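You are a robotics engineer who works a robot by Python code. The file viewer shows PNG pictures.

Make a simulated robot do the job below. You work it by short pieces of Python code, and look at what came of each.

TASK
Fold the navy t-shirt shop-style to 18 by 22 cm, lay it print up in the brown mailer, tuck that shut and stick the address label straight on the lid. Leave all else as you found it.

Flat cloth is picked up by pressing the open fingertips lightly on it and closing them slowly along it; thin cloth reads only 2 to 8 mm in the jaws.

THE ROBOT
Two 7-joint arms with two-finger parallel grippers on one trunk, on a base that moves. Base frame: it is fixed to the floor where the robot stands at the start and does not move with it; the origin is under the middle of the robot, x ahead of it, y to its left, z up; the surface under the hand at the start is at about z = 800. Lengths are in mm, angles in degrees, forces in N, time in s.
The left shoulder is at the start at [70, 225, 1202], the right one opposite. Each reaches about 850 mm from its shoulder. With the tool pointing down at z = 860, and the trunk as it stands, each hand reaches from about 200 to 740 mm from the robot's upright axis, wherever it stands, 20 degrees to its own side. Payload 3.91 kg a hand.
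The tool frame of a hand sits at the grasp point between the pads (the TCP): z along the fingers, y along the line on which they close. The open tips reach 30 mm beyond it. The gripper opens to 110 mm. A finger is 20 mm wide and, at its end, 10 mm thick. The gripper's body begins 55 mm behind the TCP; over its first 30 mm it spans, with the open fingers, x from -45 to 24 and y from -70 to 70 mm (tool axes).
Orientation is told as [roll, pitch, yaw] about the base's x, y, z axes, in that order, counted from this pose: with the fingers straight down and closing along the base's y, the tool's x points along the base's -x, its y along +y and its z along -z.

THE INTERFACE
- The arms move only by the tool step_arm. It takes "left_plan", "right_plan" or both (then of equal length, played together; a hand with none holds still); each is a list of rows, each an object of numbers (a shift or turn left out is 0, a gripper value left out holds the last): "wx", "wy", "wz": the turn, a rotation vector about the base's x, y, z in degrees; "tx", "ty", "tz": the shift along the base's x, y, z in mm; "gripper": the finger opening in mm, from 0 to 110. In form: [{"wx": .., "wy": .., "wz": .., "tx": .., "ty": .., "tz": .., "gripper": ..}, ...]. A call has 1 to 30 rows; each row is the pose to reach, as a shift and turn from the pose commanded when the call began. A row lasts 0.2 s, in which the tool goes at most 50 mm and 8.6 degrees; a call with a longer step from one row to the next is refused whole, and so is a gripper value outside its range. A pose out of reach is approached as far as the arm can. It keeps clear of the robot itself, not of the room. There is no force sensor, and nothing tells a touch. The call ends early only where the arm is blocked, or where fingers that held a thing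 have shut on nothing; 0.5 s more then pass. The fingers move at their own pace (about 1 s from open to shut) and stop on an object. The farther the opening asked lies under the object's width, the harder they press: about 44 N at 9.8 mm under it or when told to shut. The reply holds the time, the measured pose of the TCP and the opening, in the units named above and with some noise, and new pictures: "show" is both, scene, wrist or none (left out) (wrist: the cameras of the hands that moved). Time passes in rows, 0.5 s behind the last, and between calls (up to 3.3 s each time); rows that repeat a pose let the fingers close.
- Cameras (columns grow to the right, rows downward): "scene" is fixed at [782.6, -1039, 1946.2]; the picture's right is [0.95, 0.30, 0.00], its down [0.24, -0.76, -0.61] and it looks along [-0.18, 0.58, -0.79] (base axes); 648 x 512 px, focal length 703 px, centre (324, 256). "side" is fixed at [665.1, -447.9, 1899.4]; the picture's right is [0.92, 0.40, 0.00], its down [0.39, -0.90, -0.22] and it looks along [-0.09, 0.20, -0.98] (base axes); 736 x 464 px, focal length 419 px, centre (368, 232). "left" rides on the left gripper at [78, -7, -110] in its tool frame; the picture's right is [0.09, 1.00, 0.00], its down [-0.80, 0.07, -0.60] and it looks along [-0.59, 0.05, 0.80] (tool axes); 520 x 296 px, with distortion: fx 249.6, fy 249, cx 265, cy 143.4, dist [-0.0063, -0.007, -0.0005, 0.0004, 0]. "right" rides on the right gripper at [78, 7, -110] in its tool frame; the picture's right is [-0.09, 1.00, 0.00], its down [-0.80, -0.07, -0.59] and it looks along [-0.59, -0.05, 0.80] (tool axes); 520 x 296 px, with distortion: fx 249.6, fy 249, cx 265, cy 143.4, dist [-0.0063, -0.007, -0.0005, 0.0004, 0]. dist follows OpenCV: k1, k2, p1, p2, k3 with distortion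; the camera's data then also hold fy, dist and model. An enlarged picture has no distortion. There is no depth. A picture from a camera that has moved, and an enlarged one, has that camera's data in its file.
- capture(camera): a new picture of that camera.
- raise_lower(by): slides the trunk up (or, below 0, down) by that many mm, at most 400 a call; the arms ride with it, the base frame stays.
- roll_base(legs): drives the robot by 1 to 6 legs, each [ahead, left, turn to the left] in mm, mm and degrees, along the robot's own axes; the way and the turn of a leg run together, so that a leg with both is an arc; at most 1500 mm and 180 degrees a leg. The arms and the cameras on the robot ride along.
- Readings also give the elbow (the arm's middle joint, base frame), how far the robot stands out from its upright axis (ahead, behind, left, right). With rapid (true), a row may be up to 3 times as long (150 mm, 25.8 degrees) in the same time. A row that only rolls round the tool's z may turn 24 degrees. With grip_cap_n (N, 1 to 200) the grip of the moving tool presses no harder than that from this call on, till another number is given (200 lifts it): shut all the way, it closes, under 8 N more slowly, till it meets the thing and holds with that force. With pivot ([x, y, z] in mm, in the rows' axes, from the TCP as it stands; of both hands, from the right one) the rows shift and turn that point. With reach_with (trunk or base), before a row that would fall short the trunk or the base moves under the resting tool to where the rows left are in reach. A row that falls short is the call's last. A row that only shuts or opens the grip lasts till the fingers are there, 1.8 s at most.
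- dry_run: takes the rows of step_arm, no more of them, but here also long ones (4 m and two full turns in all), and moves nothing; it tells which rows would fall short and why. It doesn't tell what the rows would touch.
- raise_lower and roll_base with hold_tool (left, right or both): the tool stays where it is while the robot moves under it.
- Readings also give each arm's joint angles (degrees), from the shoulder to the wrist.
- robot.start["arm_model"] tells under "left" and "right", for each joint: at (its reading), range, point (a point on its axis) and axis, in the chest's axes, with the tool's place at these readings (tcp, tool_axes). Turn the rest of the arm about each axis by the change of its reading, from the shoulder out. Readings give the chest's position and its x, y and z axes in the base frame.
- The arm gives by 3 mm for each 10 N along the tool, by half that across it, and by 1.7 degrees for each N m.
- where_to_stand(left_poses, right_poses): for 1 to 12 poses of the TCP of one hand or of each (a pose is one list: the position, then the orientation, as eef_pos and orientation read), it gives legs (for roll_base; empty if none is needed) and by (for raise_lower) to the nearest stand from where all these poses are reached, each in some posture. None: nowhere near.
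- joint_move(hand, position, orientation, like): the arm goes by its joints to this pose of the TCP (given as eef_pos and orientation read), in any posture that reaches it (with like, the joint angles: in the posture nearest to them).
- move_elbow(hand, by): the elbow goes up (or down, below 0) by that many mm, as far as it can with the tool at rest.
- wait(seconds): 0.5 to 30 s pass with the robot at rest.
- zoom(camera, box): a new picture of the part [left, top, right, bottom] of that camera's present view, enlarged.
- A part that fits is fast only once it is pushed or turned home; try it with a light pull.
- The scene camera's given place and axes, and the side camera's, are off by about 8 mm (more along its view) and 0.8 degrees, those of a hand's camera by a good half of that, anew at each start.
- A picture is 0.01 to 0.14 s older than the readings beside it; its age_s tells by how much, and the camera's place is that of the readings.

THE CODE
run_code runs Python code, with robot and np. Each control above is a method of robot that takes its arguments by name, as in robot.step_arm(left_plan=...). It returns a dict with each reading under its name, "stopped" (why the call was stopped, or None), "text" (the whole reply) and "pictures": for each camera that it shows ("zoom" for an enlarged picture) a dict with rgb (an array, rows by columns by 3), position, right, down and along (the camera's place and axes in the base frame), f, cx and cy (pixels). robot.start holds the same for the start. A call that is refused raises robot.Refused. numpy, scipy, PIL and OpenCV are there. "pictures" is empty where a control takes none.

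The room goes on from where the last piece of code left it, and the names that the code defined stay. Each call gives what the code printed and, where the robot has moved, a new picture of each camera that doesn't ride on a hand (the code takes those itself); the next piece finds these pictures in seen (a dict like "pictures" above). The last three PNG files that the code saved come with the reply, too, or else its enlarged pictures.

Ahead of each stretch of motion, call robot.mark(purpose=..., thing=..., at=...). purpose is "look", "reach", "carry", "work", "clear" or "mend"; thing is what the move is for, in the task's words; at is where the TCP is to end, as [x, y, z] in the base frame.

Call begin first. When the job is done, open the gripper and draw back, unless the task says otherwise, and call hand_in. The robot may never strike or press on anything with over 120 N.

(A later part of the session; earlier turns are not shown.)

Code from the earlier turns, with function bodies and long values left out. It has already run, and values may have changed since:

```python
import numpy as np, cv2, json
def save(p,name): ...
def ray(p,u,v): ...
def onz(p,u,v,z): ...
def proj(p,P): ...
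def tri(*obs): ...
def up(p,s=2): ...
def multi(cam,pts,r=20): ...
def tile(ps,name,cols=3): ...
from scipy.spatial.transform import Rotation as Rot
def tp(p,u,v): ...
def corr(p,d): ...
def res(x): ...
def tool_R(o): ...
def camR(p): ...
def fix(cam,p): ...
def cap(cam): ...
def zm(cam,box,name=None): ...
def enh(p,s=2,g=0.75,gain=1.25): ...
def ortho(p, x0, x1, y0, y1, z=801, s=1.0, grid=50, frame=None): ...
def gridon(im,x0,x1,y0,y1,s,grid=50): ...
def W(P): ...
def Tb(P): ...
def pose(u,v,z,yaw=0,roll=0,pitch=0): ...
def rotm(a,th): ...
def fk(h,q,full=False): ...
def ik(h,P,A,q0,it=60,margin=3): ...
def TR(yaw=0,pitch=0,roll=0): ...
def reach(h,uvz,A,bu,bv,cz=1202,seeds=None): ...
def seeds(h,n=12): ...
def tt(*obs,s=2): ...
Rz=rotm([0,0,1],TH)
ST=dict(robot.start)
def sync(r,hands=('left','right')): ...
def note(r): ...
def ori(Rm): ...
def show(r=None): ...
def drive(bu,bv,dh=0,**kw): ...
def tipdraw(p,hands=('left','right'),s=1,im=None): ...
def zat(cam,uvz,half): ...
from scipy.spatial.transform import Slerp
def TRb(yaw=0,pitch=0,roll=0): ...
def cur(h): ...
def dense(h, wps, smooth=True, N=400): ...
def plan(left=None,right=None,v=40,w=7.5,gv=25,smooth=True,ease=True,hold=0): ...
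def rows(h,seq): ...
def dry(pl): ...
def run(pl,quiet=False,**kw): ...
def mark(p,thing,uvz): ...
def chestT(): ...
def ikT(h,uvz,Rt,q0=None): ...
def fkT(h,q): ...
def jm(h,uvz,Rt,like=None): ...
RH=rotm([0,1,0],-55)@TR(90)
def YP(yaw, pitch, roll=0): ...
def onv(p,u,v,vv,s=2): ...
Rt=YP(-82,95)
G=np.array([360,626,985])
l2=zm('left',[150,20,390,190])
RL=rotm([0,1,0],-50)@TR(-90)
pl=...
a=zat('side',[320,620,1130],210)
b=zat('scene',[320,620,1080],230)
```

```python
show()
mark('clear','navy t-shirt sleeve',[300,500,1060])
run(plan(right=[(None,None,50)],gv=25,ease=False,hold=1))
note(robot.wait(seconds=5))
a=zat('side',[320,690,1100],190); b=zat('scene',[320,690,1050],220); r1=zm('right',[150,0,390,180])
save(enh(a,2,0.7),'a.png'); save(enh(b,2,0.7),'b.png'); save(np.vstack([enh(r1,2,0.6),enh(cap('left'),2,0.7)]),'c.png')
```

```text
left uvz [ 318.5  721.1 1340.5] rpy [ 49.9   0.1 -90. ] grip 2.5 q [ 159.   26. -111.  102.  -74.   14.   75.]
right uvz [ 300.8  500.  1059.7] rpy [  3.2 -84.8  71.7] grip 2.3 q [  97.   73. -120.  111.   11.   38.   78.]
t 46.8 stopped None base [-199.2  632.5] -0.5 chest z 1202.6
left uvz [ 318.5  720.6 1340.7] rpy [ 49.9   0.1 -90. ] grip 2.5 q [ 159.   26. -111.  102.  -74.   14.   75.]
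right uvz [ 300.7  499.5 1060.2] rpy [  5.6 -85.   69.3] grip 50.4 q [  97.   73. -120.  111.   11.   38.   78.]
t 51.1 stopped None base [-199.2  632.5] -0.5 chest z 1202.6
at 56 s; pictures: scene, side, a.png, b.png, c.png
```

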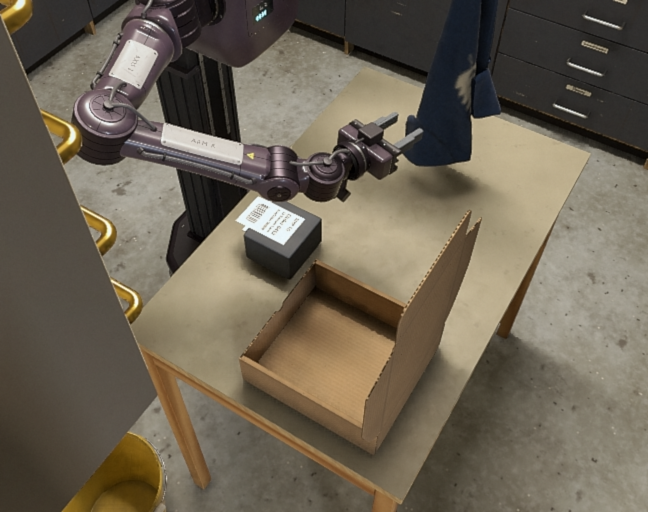

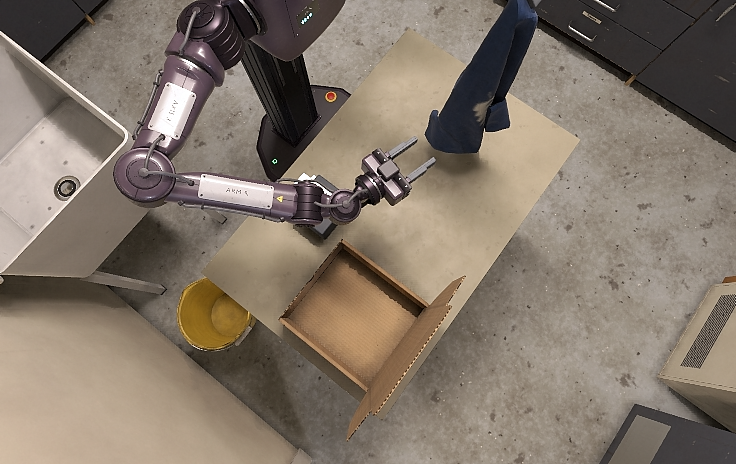

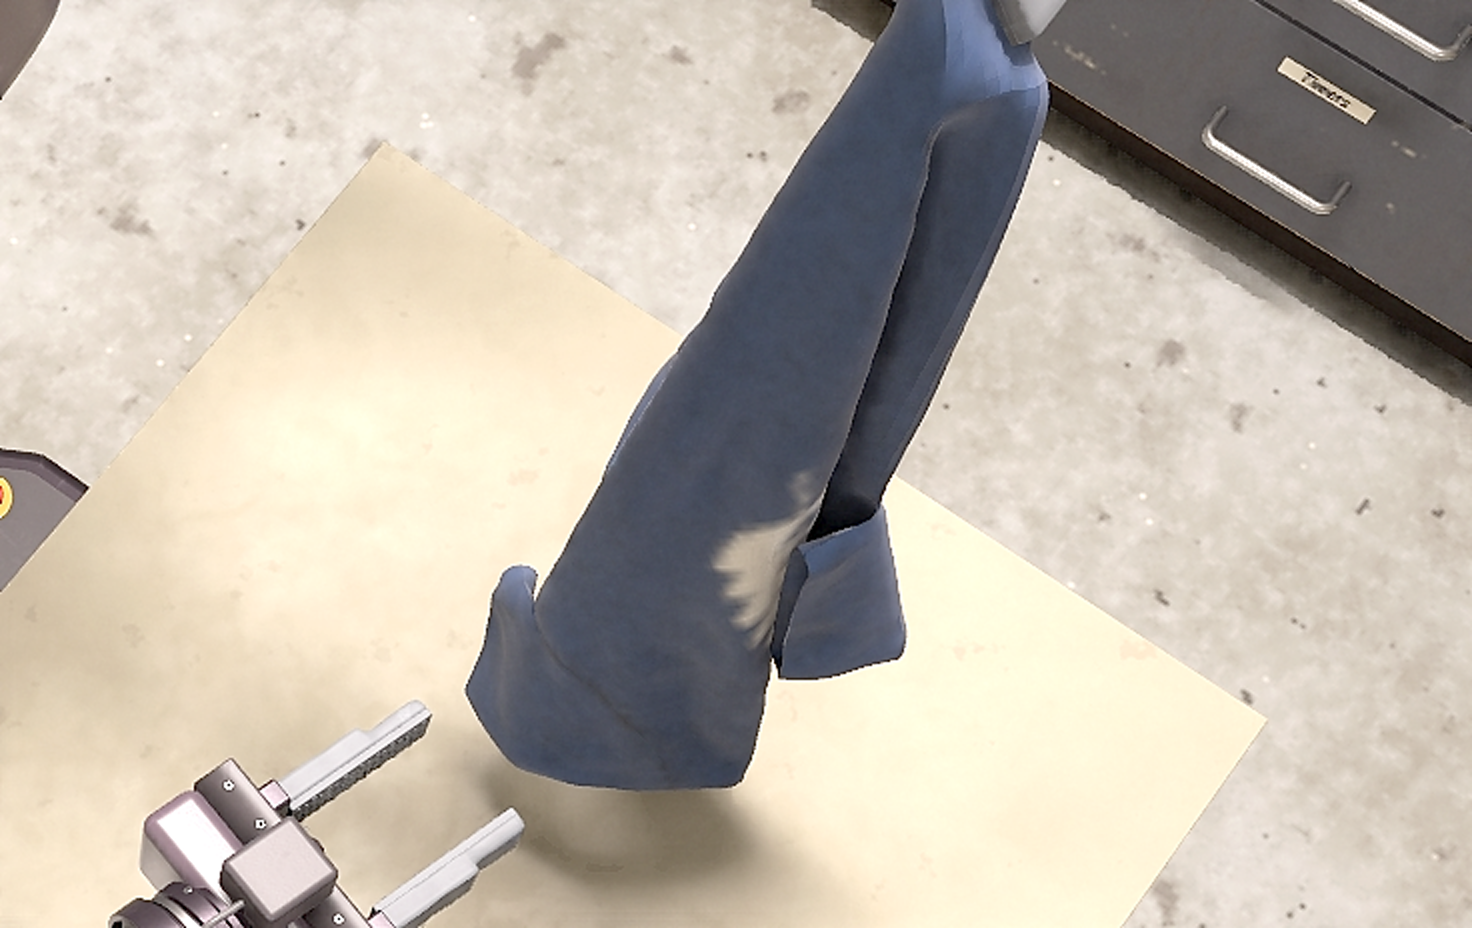

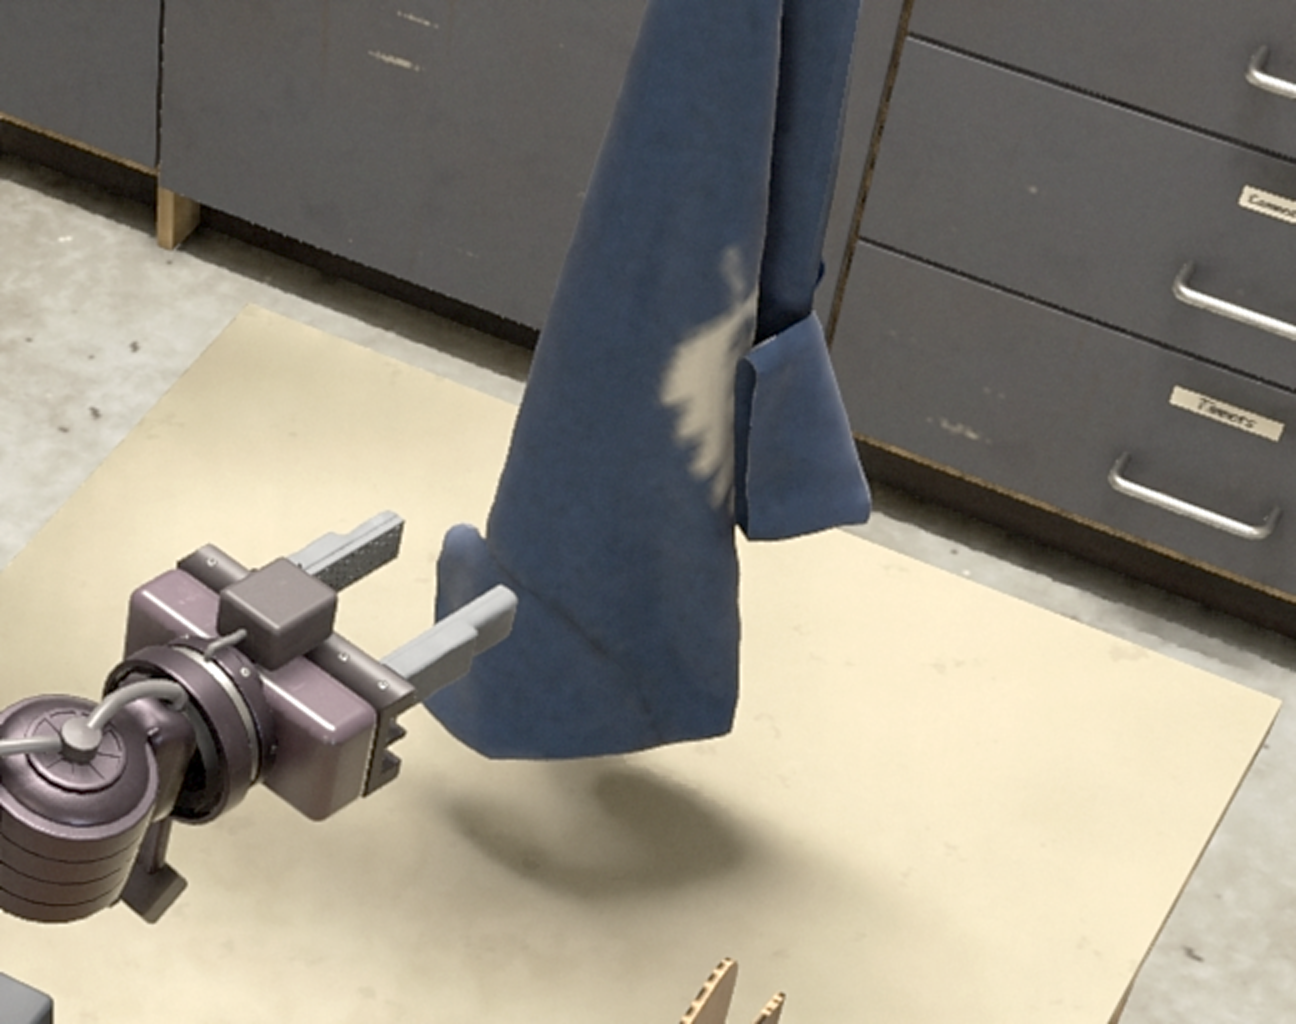

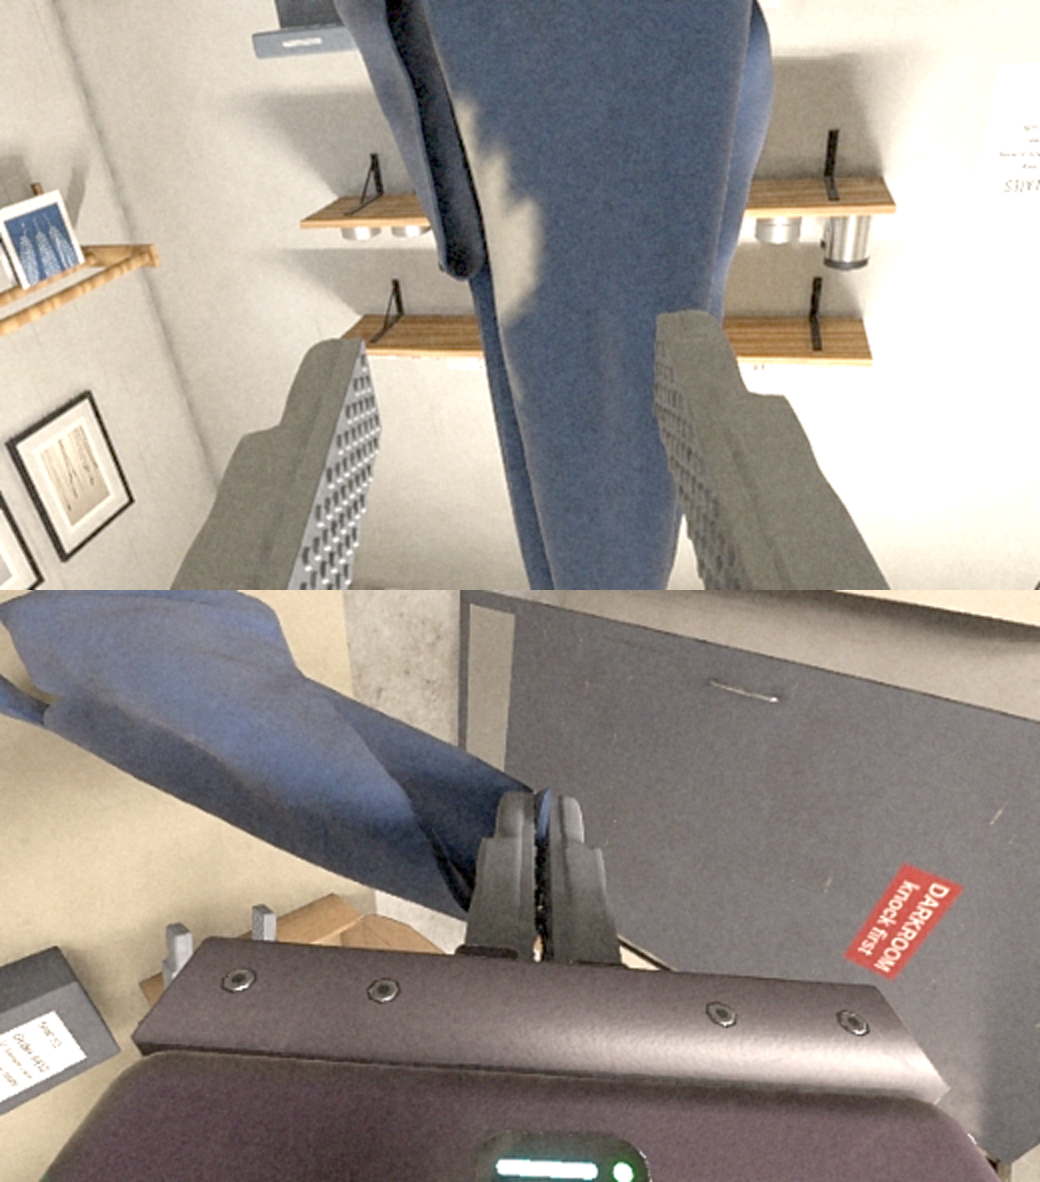

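```python
l2=zm('left',[0,0,280,170]); save(enh(l2,2,0.65),'a.png')
b2=zm('scene',[455,30,515,100]); save(enh(b2,2,0.6),'b.png')
r2=zm('right',[220,0,350,100]); save(enh(r2,2,0.6),'c.png')
print(tt((a,880,510),(b,812,315)),tt((a,518,568),(b,462,526)),tt((a,740,785),(b,730,735)),tt((a,520,768),(b,490,756)),tt((a,904,655),(b,868,520)))
print(Tb(l2['position']))
```

```text
(array([ 380.3,  705.7, 1096.5]), [0.6, 0.6]) (array([247.7, 678.6, 940.7]), [0.2, 0.2]) (array([393.6, 680.4, 880.3]), [0.4, 0.4]) (array([297.1, 631. , 857.8]), [0.4, 0.4]) (array([421.5, 720.4, 993.5]), [0.9, 0.9])
[ 227.51  800.28 1406.02]
at 56 s; pictures: a.png, b.png, c.png
```

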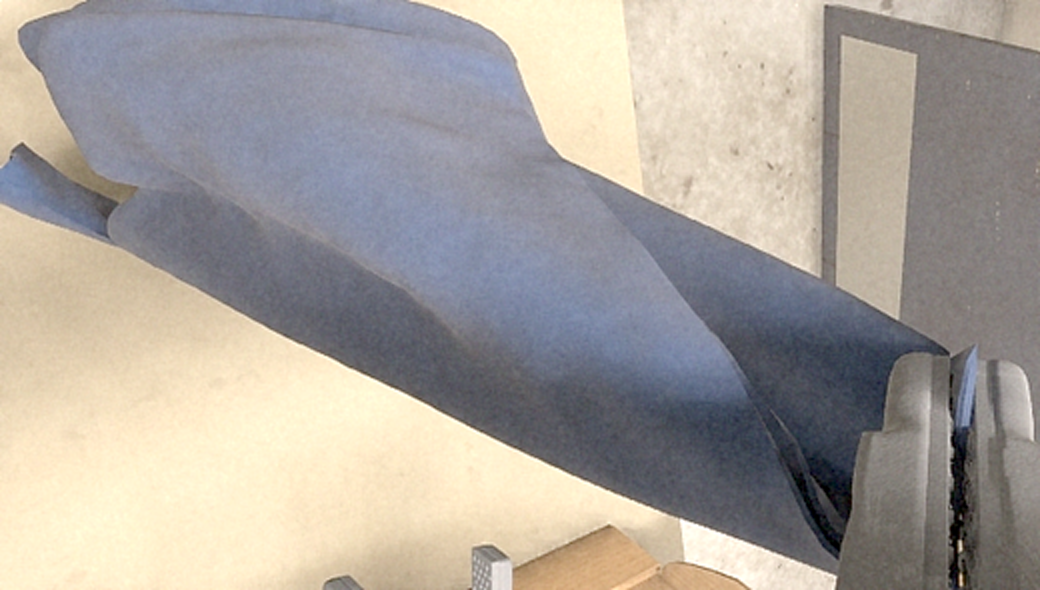

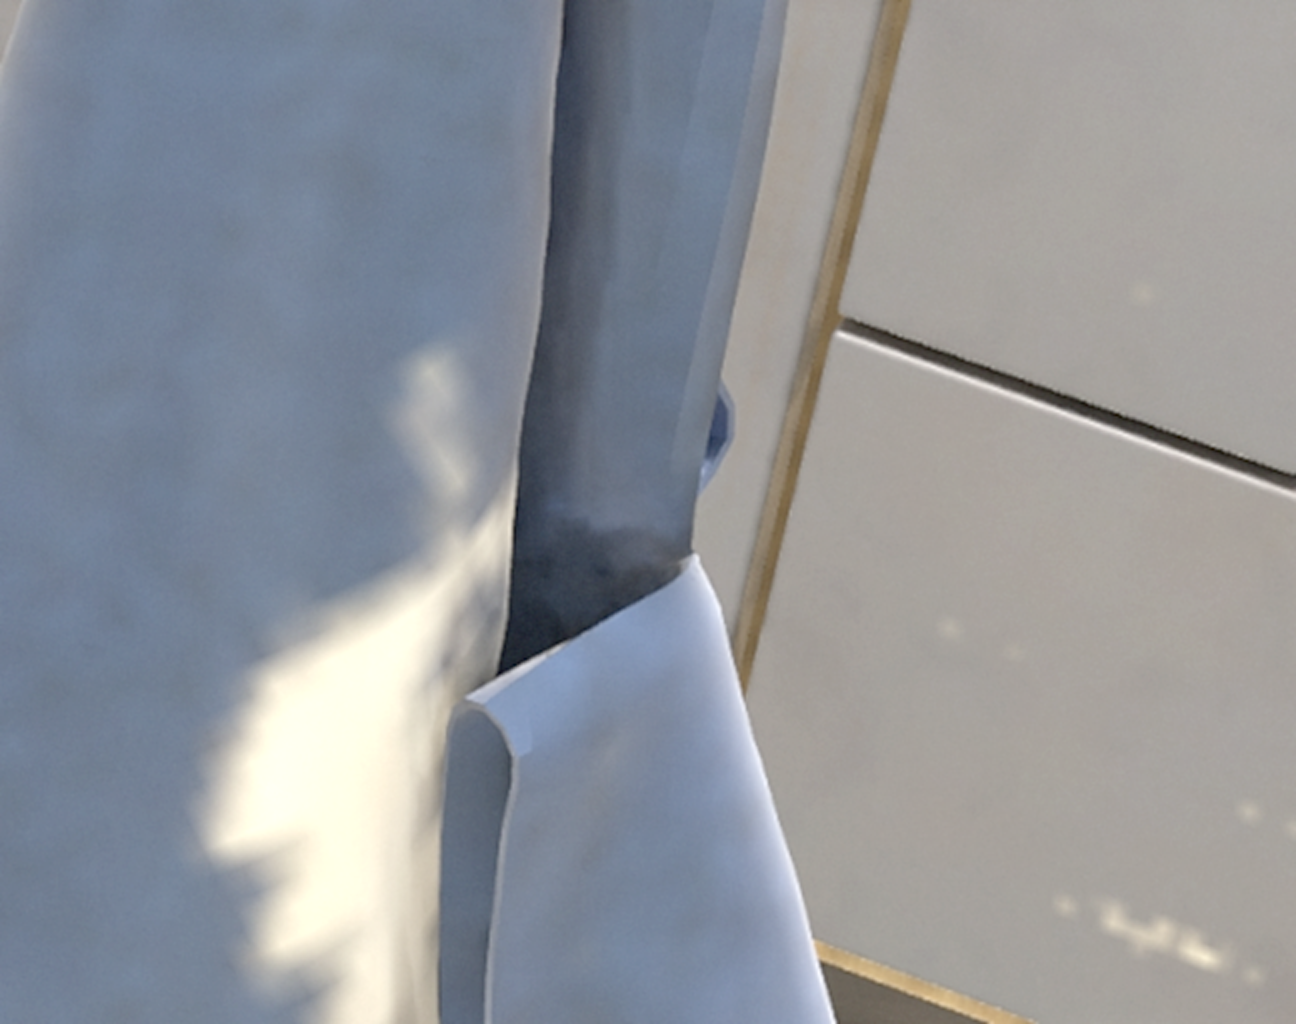

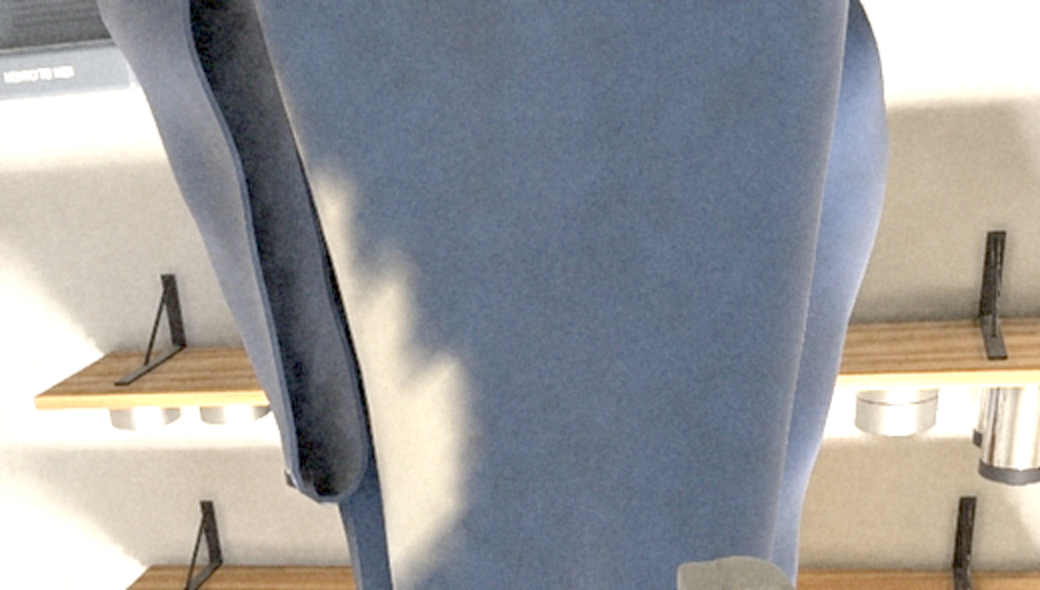

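```python
for q in [(505,45),(515,65),(490,32),(555,155)]: print(q,tt((l2,*q),(b2,728,410)))
def manyik(h,uvz,Rt,n=25,cz=0):
    out=[]
    for s in [ST[h+'_joint angles']]+seeds(h,n):
        q,e=ikT(h,np.array(uvz,float)-[0,0,cz],Rt,s)
        if e<1: out.append(q)
    return out
for cz in (0,120,240):
  for yaw in (-90,-45,0,45,90):
    for pt in (0,25):
        Rt=rotm([0,1,0],-pt)@TR(yaw); q,e=ikT('left',[300,700,1330-cz],Rt); print(cz,yaw,pt,q.round(0),round(e))
```

```text
(505, 45) (array([ 372.1,  742.1, 1095.3]), [2.3, 2.3])
(515, 65) (array([ 373. ,  737. , 1098.8]), [1.8, 1.8])
(490, 32) (array([ 370.3,  745.9, 1091.9]), [1.5, 1.5])
(555, 155) (array([ 376.6,  713.2, 1114.7]), [1.4, 1.4])
0 -90 0 [ 159.   -6. -144.   65.  -81.   82.   44.] 24
0 -90 25 [ 158.   12. -118.   81.  -81.   44.   62.] 0
0 -45 0 [ 159.   -6. -144.   65.  -81.   82.   89.] 24
0 -45 25 [ 158.   11. -118.   81.  -81.   44.  107.] 0
0 0 0 [ 159.   -6. -144.   65.  -81.   82.  134.] 24
0 0 25 [ 158.   11. -119.   81.  -81.   44.  152.] 0
0 45 0 [ 158.   -4. -144.   65.  -81.   82.  169.] 42
0 45 25 [ 160.   -8. -144.   61.  -81.   74.  169.] 57
0 90 0 [ 159.   -6. -144.   65.  -81.   82. -136.] 24
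0 90 25 [ 167.    8. -132.   85.  -64.   54. -109.] 0
120 -90 0 [ 146.    6. -127.   77.  -81.   59.   57.] 0
120 -90 25 [ 146.   21. -113.  101.  -74.   27.   78.] 0
120 -45 0 [ 146.    6. -127.   77.  -81.   60.  102.] 0
120 -45 25 [ 143.   22. -108.  100.  -79.   24.  121.] 0
120 0 0 [ 146.    5. -128.   77.  -80.   60.  147.] 0
120 0 25 [ 142.   22. -107.  100.  -80.   23.  166.] 0
120 45 0 [ 147.   -6. -144.   66.  -81.   78.  169.] 45
120 45 25 [ 148.   -4. -138.   65.  -81.   65.  169.] 101
120 90 0 [ 157.    1. -144.   86.  -46.   70. -101.] 0
120 90 25 [ 163.   12. -134.  105.  -48.   38.  -91.] 0
240 -90 0 [ 131.   15. -120.   90.  -73.   40.   71.] 0
240 -90 25 [ 136.   22. -117.  111.  -65.   11.   87.] 0
240 -45 0 [ 128.   16. -115.   89.  -78.   37.  114.] 0
240 -45 25 [ 132.   23. -114.  110.  -69.    9.  131.] 0
240 0 0 [ 128.   16. -116.   89.  -77.   37.  159.] 0
240 0 25 [ 120.   27. -100.  108.  -81.    3.  169.] 8
240 45 0 [ 130.   -8. -144.   61.  -81.   73.  169.] 73
240 45 25 [ 79.  43. -60. 108. -81. -15. 169.] 115
240 90 0 [ 147.    5. -142.   96.  -40.   52.  -92.] 0
240 90 25 [ 151.   12. -135.  114.  -44.   20.  -84.] 0
at 56 s; pictures: none, as the robot has not moved
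```

```python
for yaw in (0,20,40):
    Rt=YP(yaw,68,180)
    pl=plan(left=[([340,725,1340],Rt)],w=7); print(yaw); dry(pl)
    print(ikT('left',[340,725,1340],Rt))
```

```text
0
15 rows; every row is in reach
(array([ 167.  ,   23.71, -124.82,  112.98,  -58.51,   -3.98,   -4.19]), np.float64(0.3865995146767746))
20
14 rows; every row is in reach
(array([ 166.63,    5.6 , -125.84,  102.61,  -72.92,    3.97,   11.52]), np.float64(0.46011081522422165))
40
13 rows; every row is in reach
(array([ 166.32,  -14.25, -135.19,   87.31,  -80.36,   20.31,   18.08]), np.float64(0.14340967979643837))
at 56 s; pictures: scene, side
```

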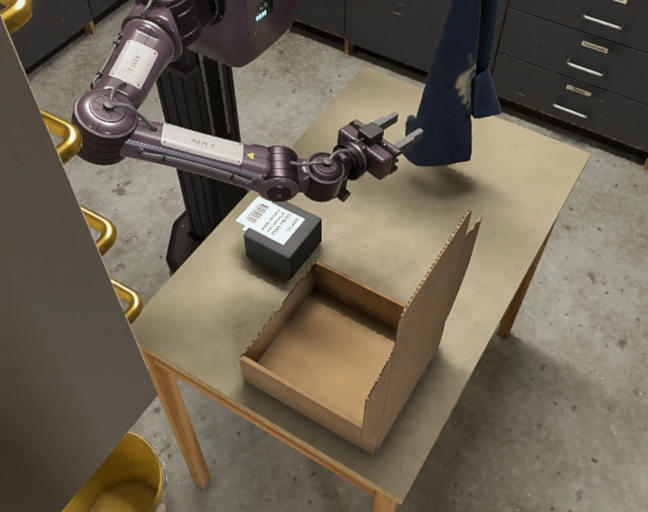

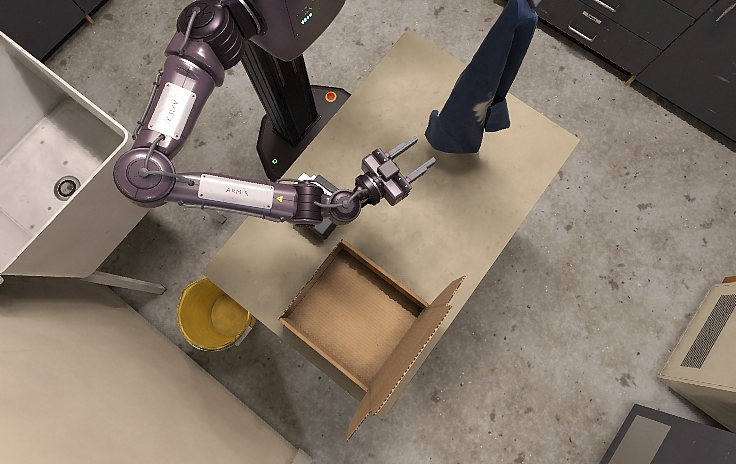

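```python
pl=plan(left=[([375,740,1340],YP(35,68,180))],w=7); dry(pl)
mark('work','navy t-shirt: turn the hem toward the right hand',[375,740,1340])
run(pl); note(robot.wait(seconds=4))
a=zat('side',[370,720,1100],190); b=zat('scene',[370,720,1050],220); r1=zm('right',[150,0,390,180])
save(enh(a,2,0.7),'a.png'); save(enh(b,2,0.7),'b.png'); l1=cap('left'); save(np.vstack([enh(r1,2,0.6),enh(l1,2,0.7)]),'c.png')
```

```text
13 rows; every row is in reach
left uvz [ 374.1  740.5 1341.1] rpy [  -0.5   67.8 -145.3] grip 2.5 q [ 161.   -6. -132.   87.  -80.   10.   13.]
right uvz [ 300.8  499.4 1060.1] rpy [  5.7 -84.9  69.2] grip 50.4 q [  97.   73. -120.  111.   11.   38.   78.]
t 59.1 stopped None base [-199.2  632.5] -0.5 chest z 1202.3
at 63 s; pictures: scene, side, a.png, b.png, c.png
```

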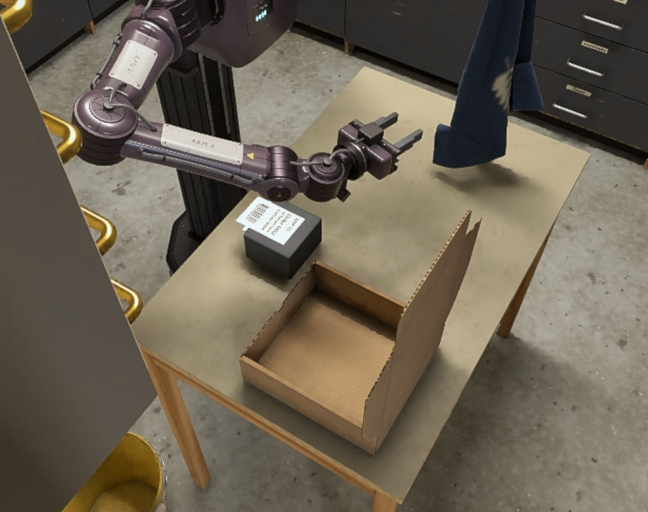

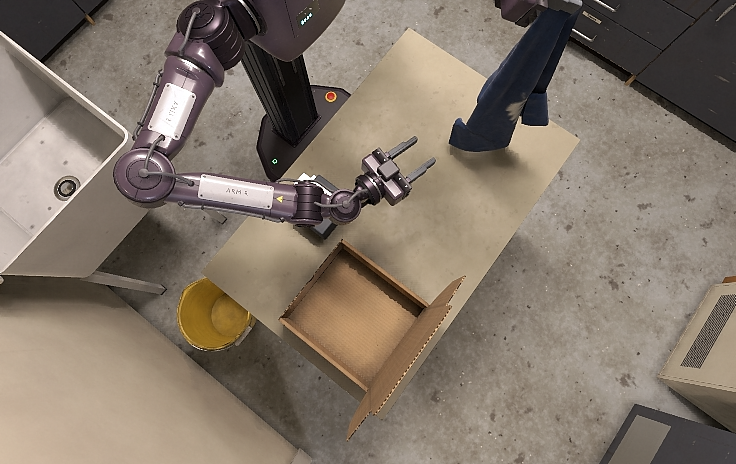

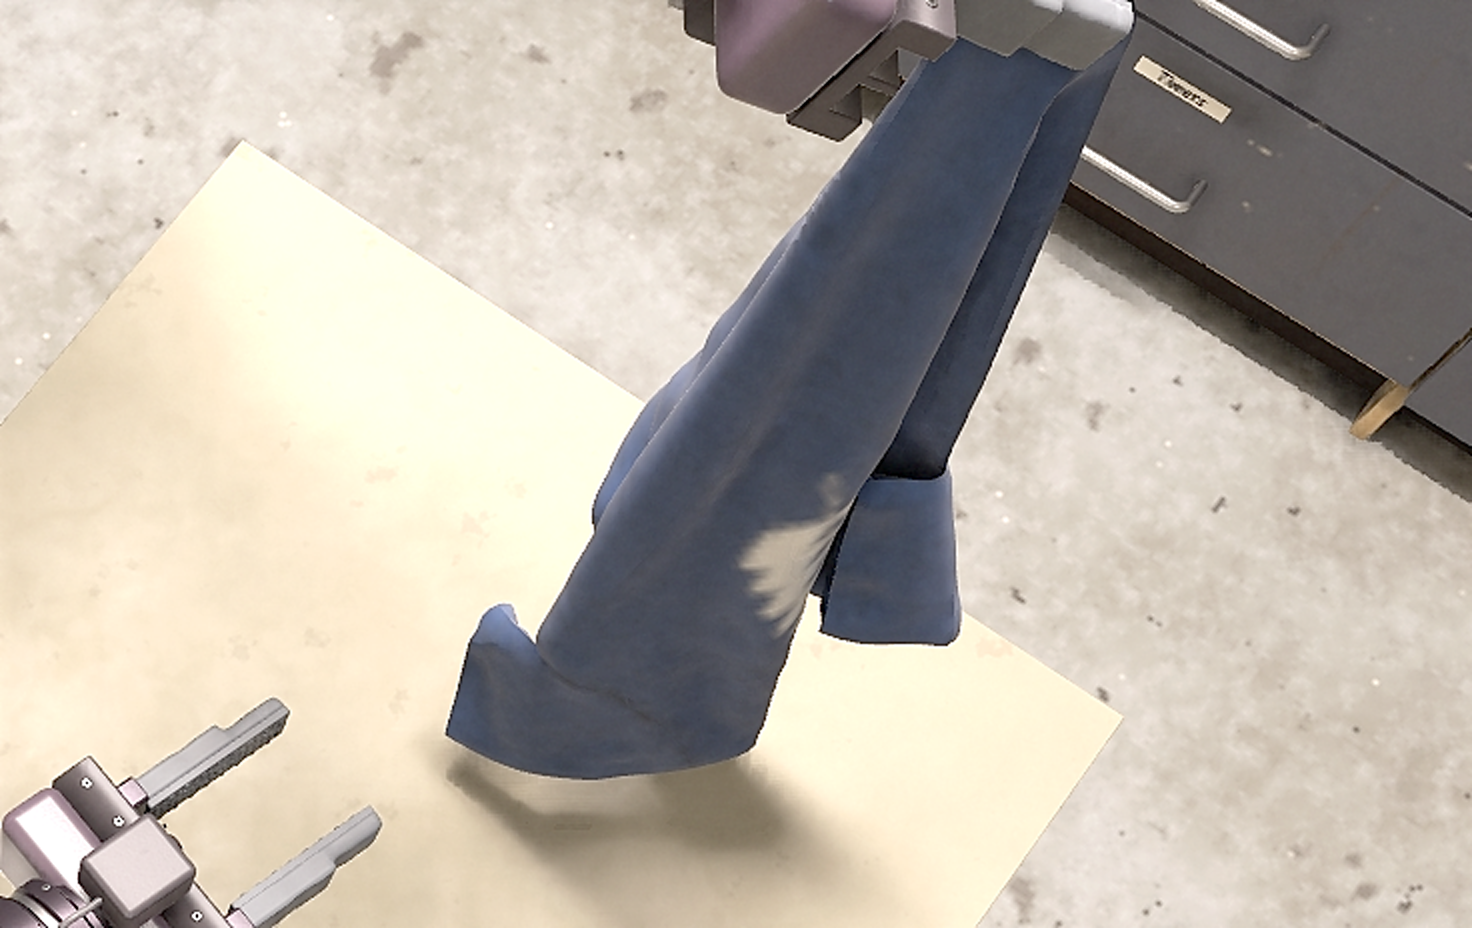

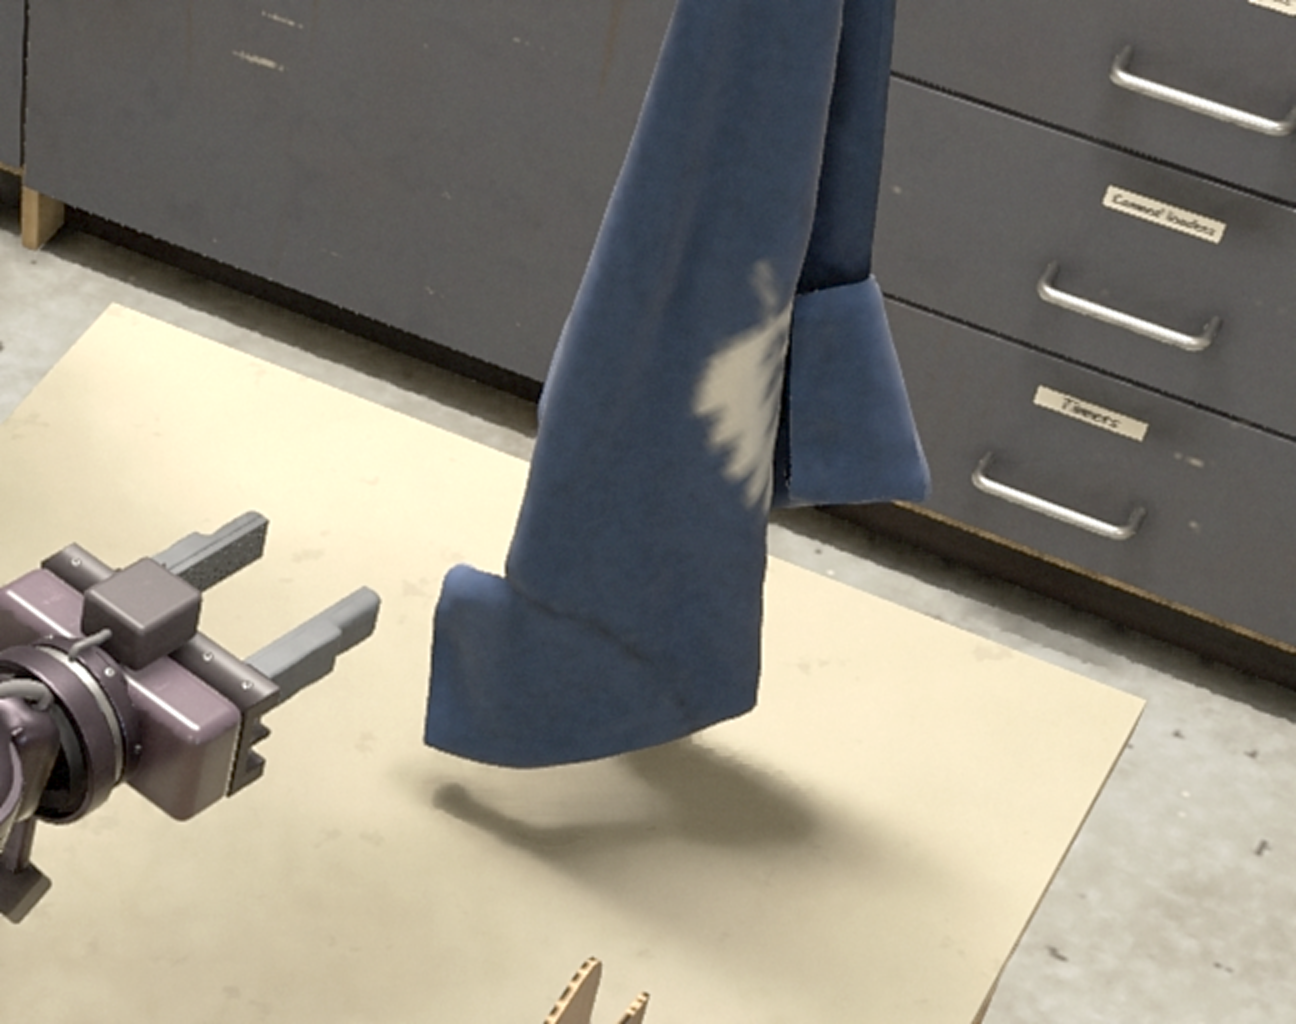

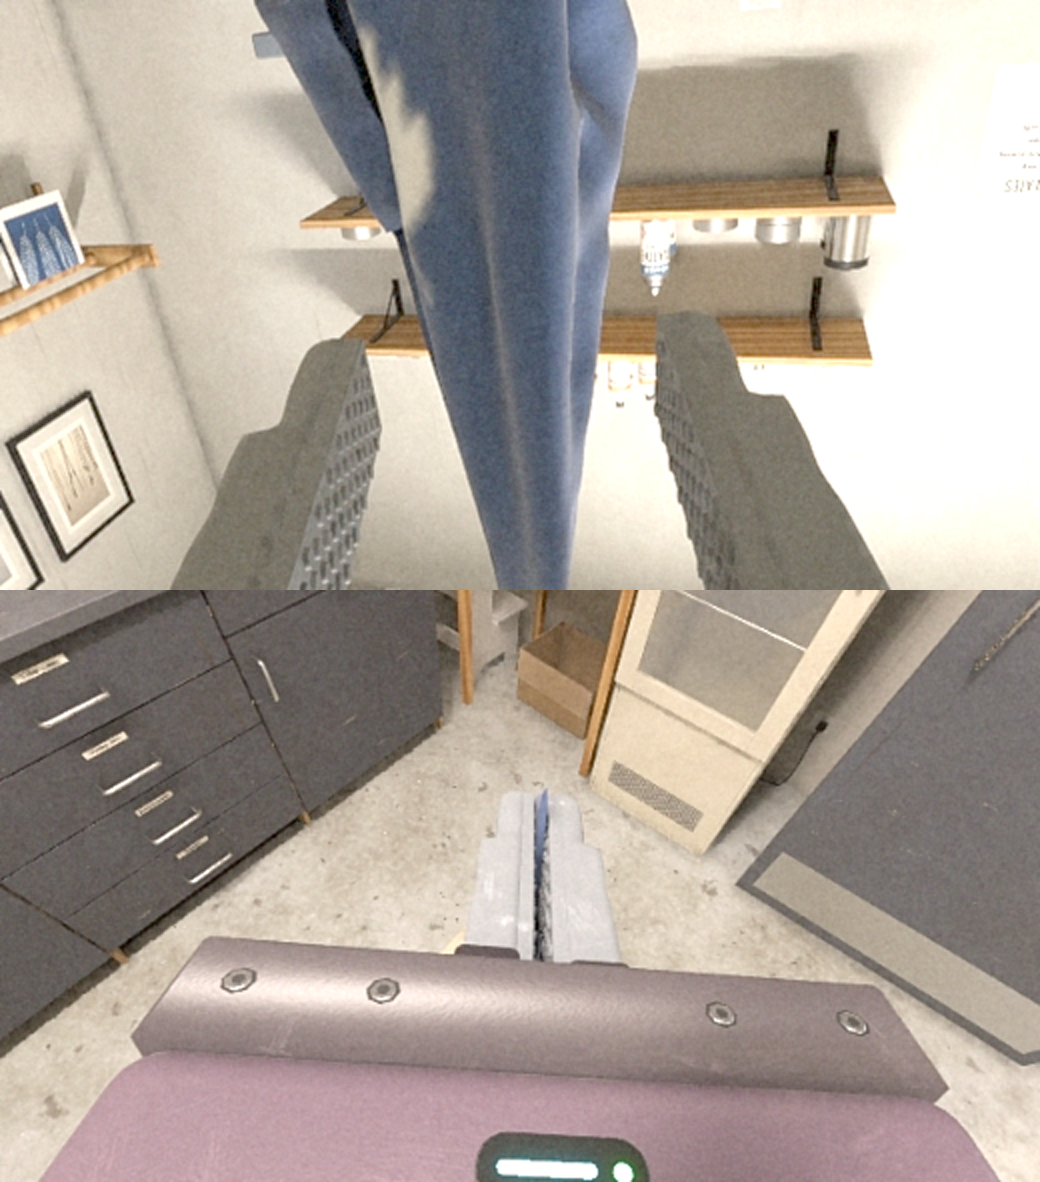

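```python
def tilt(zdir,yaw): # TR(yaw) swung by the least turn so that the tool points along zdir
    z=np.array(zdir,float);z/=np.linalg.norm(z); ax=np.cross([0,0,-1],z); s=np.linalg.norm(ax)
    return (rotm(ax,np.degrees(np.arctan2(s,-z[2]))) if s>1e-9 else np.eye(3))@TR(yaw)
for yaw in(-10,0,10):
  for zd in([.5,-.45,-.74],[.45,-.3,-.84]):
    print(yaw,zd,ikT('left',[440,690,1345],tilt(zd,yaw),[158,11,-119,81,-81,44,152]))
pl=plan(left=[([410,715,1345],tilt([.72,0,-.69],-75)),([440,690,1345],tilt([.5,-.45,-.74],0))],w=7.5); dry(pl)
```

```text
-10 [0.5, -0.45, -0.74] (array([ 141.13,   19.34, -116.38,   64.23,  -54.32,   40.53,  145.25]), np.float64(0.4371387350253627))
-10 [0.45, -0.3, -0.84] (array([ 142.71,    6.17, -125.54,   50.44,  -63.55,   51.28,  137.02]), np.float64(0.12919213022734435))
0 [0.5, -0.45, -0.74] (array([ 140.28,   19.39, -114.73,   63.52,  -56.17,   39.74,  153.84]), np.float64(0.21011349314066305))
0 [0.45, -0.3, -0.84] (array([ 142.01,    6.1 , -124.12,   49.42,  -65.54,   50.38,  145.35]), np.float64(0.13369525440996016))
10 [0.5, -0.45, -0.74] (array([ 139.44,   19.43, -113.08,   62.84,  -57.95,   38.9 ,  162.49]), np.float64(0.05876281159346115))
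10 [0.45, -0.3, -0.84] (array([ 141.31,    6.  , -122.67,   48.35,  -67.5 ,   49.42,  153.69]), np.float64(0.13090921736643812))
26 rows; every row is in reach
at 63 s; pictures: scene, side
```

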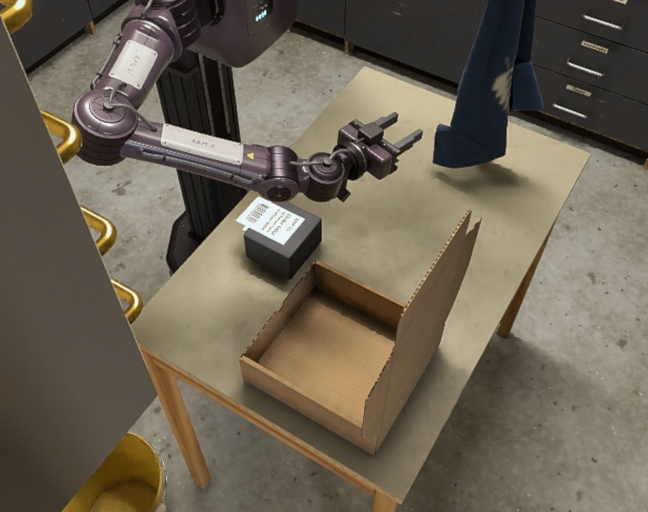

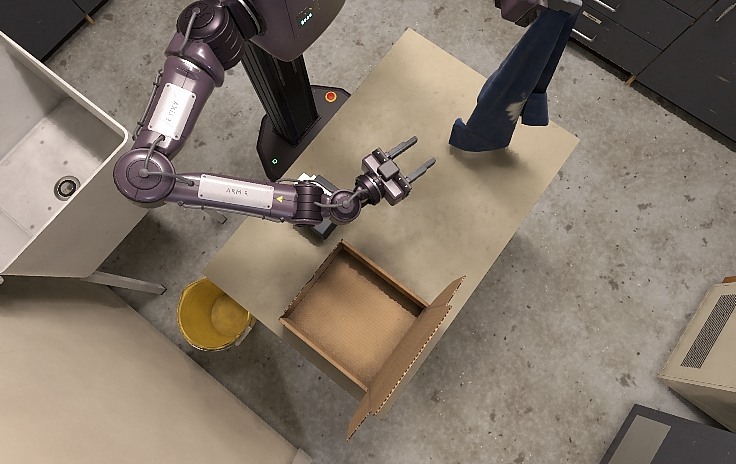

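```python
pl=plan(left=[([410,720,1350],tilt([.72,0,-.69],-75)),([435,700,1355],tilt([.5,-.45,-.74],5))],w=7.8)
mark('work','navy t-shirt: turn the hem toward the right hand',[435,700,1355])
run(pl); note(robot.wait(seconds=5))
a=zat('side',[440,690,1100],190); b=zat('scene',[440,690,1050],220); r1=zm('right',[110,0,350,180])
save(enh(a,2,0.7),'a.png'); save(enh(b,2,0.7),'b.png'); l1=cap('left'); save(np.vstack([enh(r1,2,0.6),enh(l1,2,0.7)]),'c.png')
```

```text
left uvz [ 434.3  700.8 1355.8] rpy [-33.4 -27.2  13.1] grip 2.5 q [ 136.   21. -102.   60.  -70.   33.  149.]
right uvz [ 300.4  499.7 1060. ] rpy [  5.5 -85.   69.4] grip 50.4 q [  97.   74. -120.  111.   11.   38.   78.]
t 68.9 stopped None base [-199.2  632.5] -0.5 chest z 1201.6
at 74 s; pictures: scene, side, a.png, b.png, c.png
```

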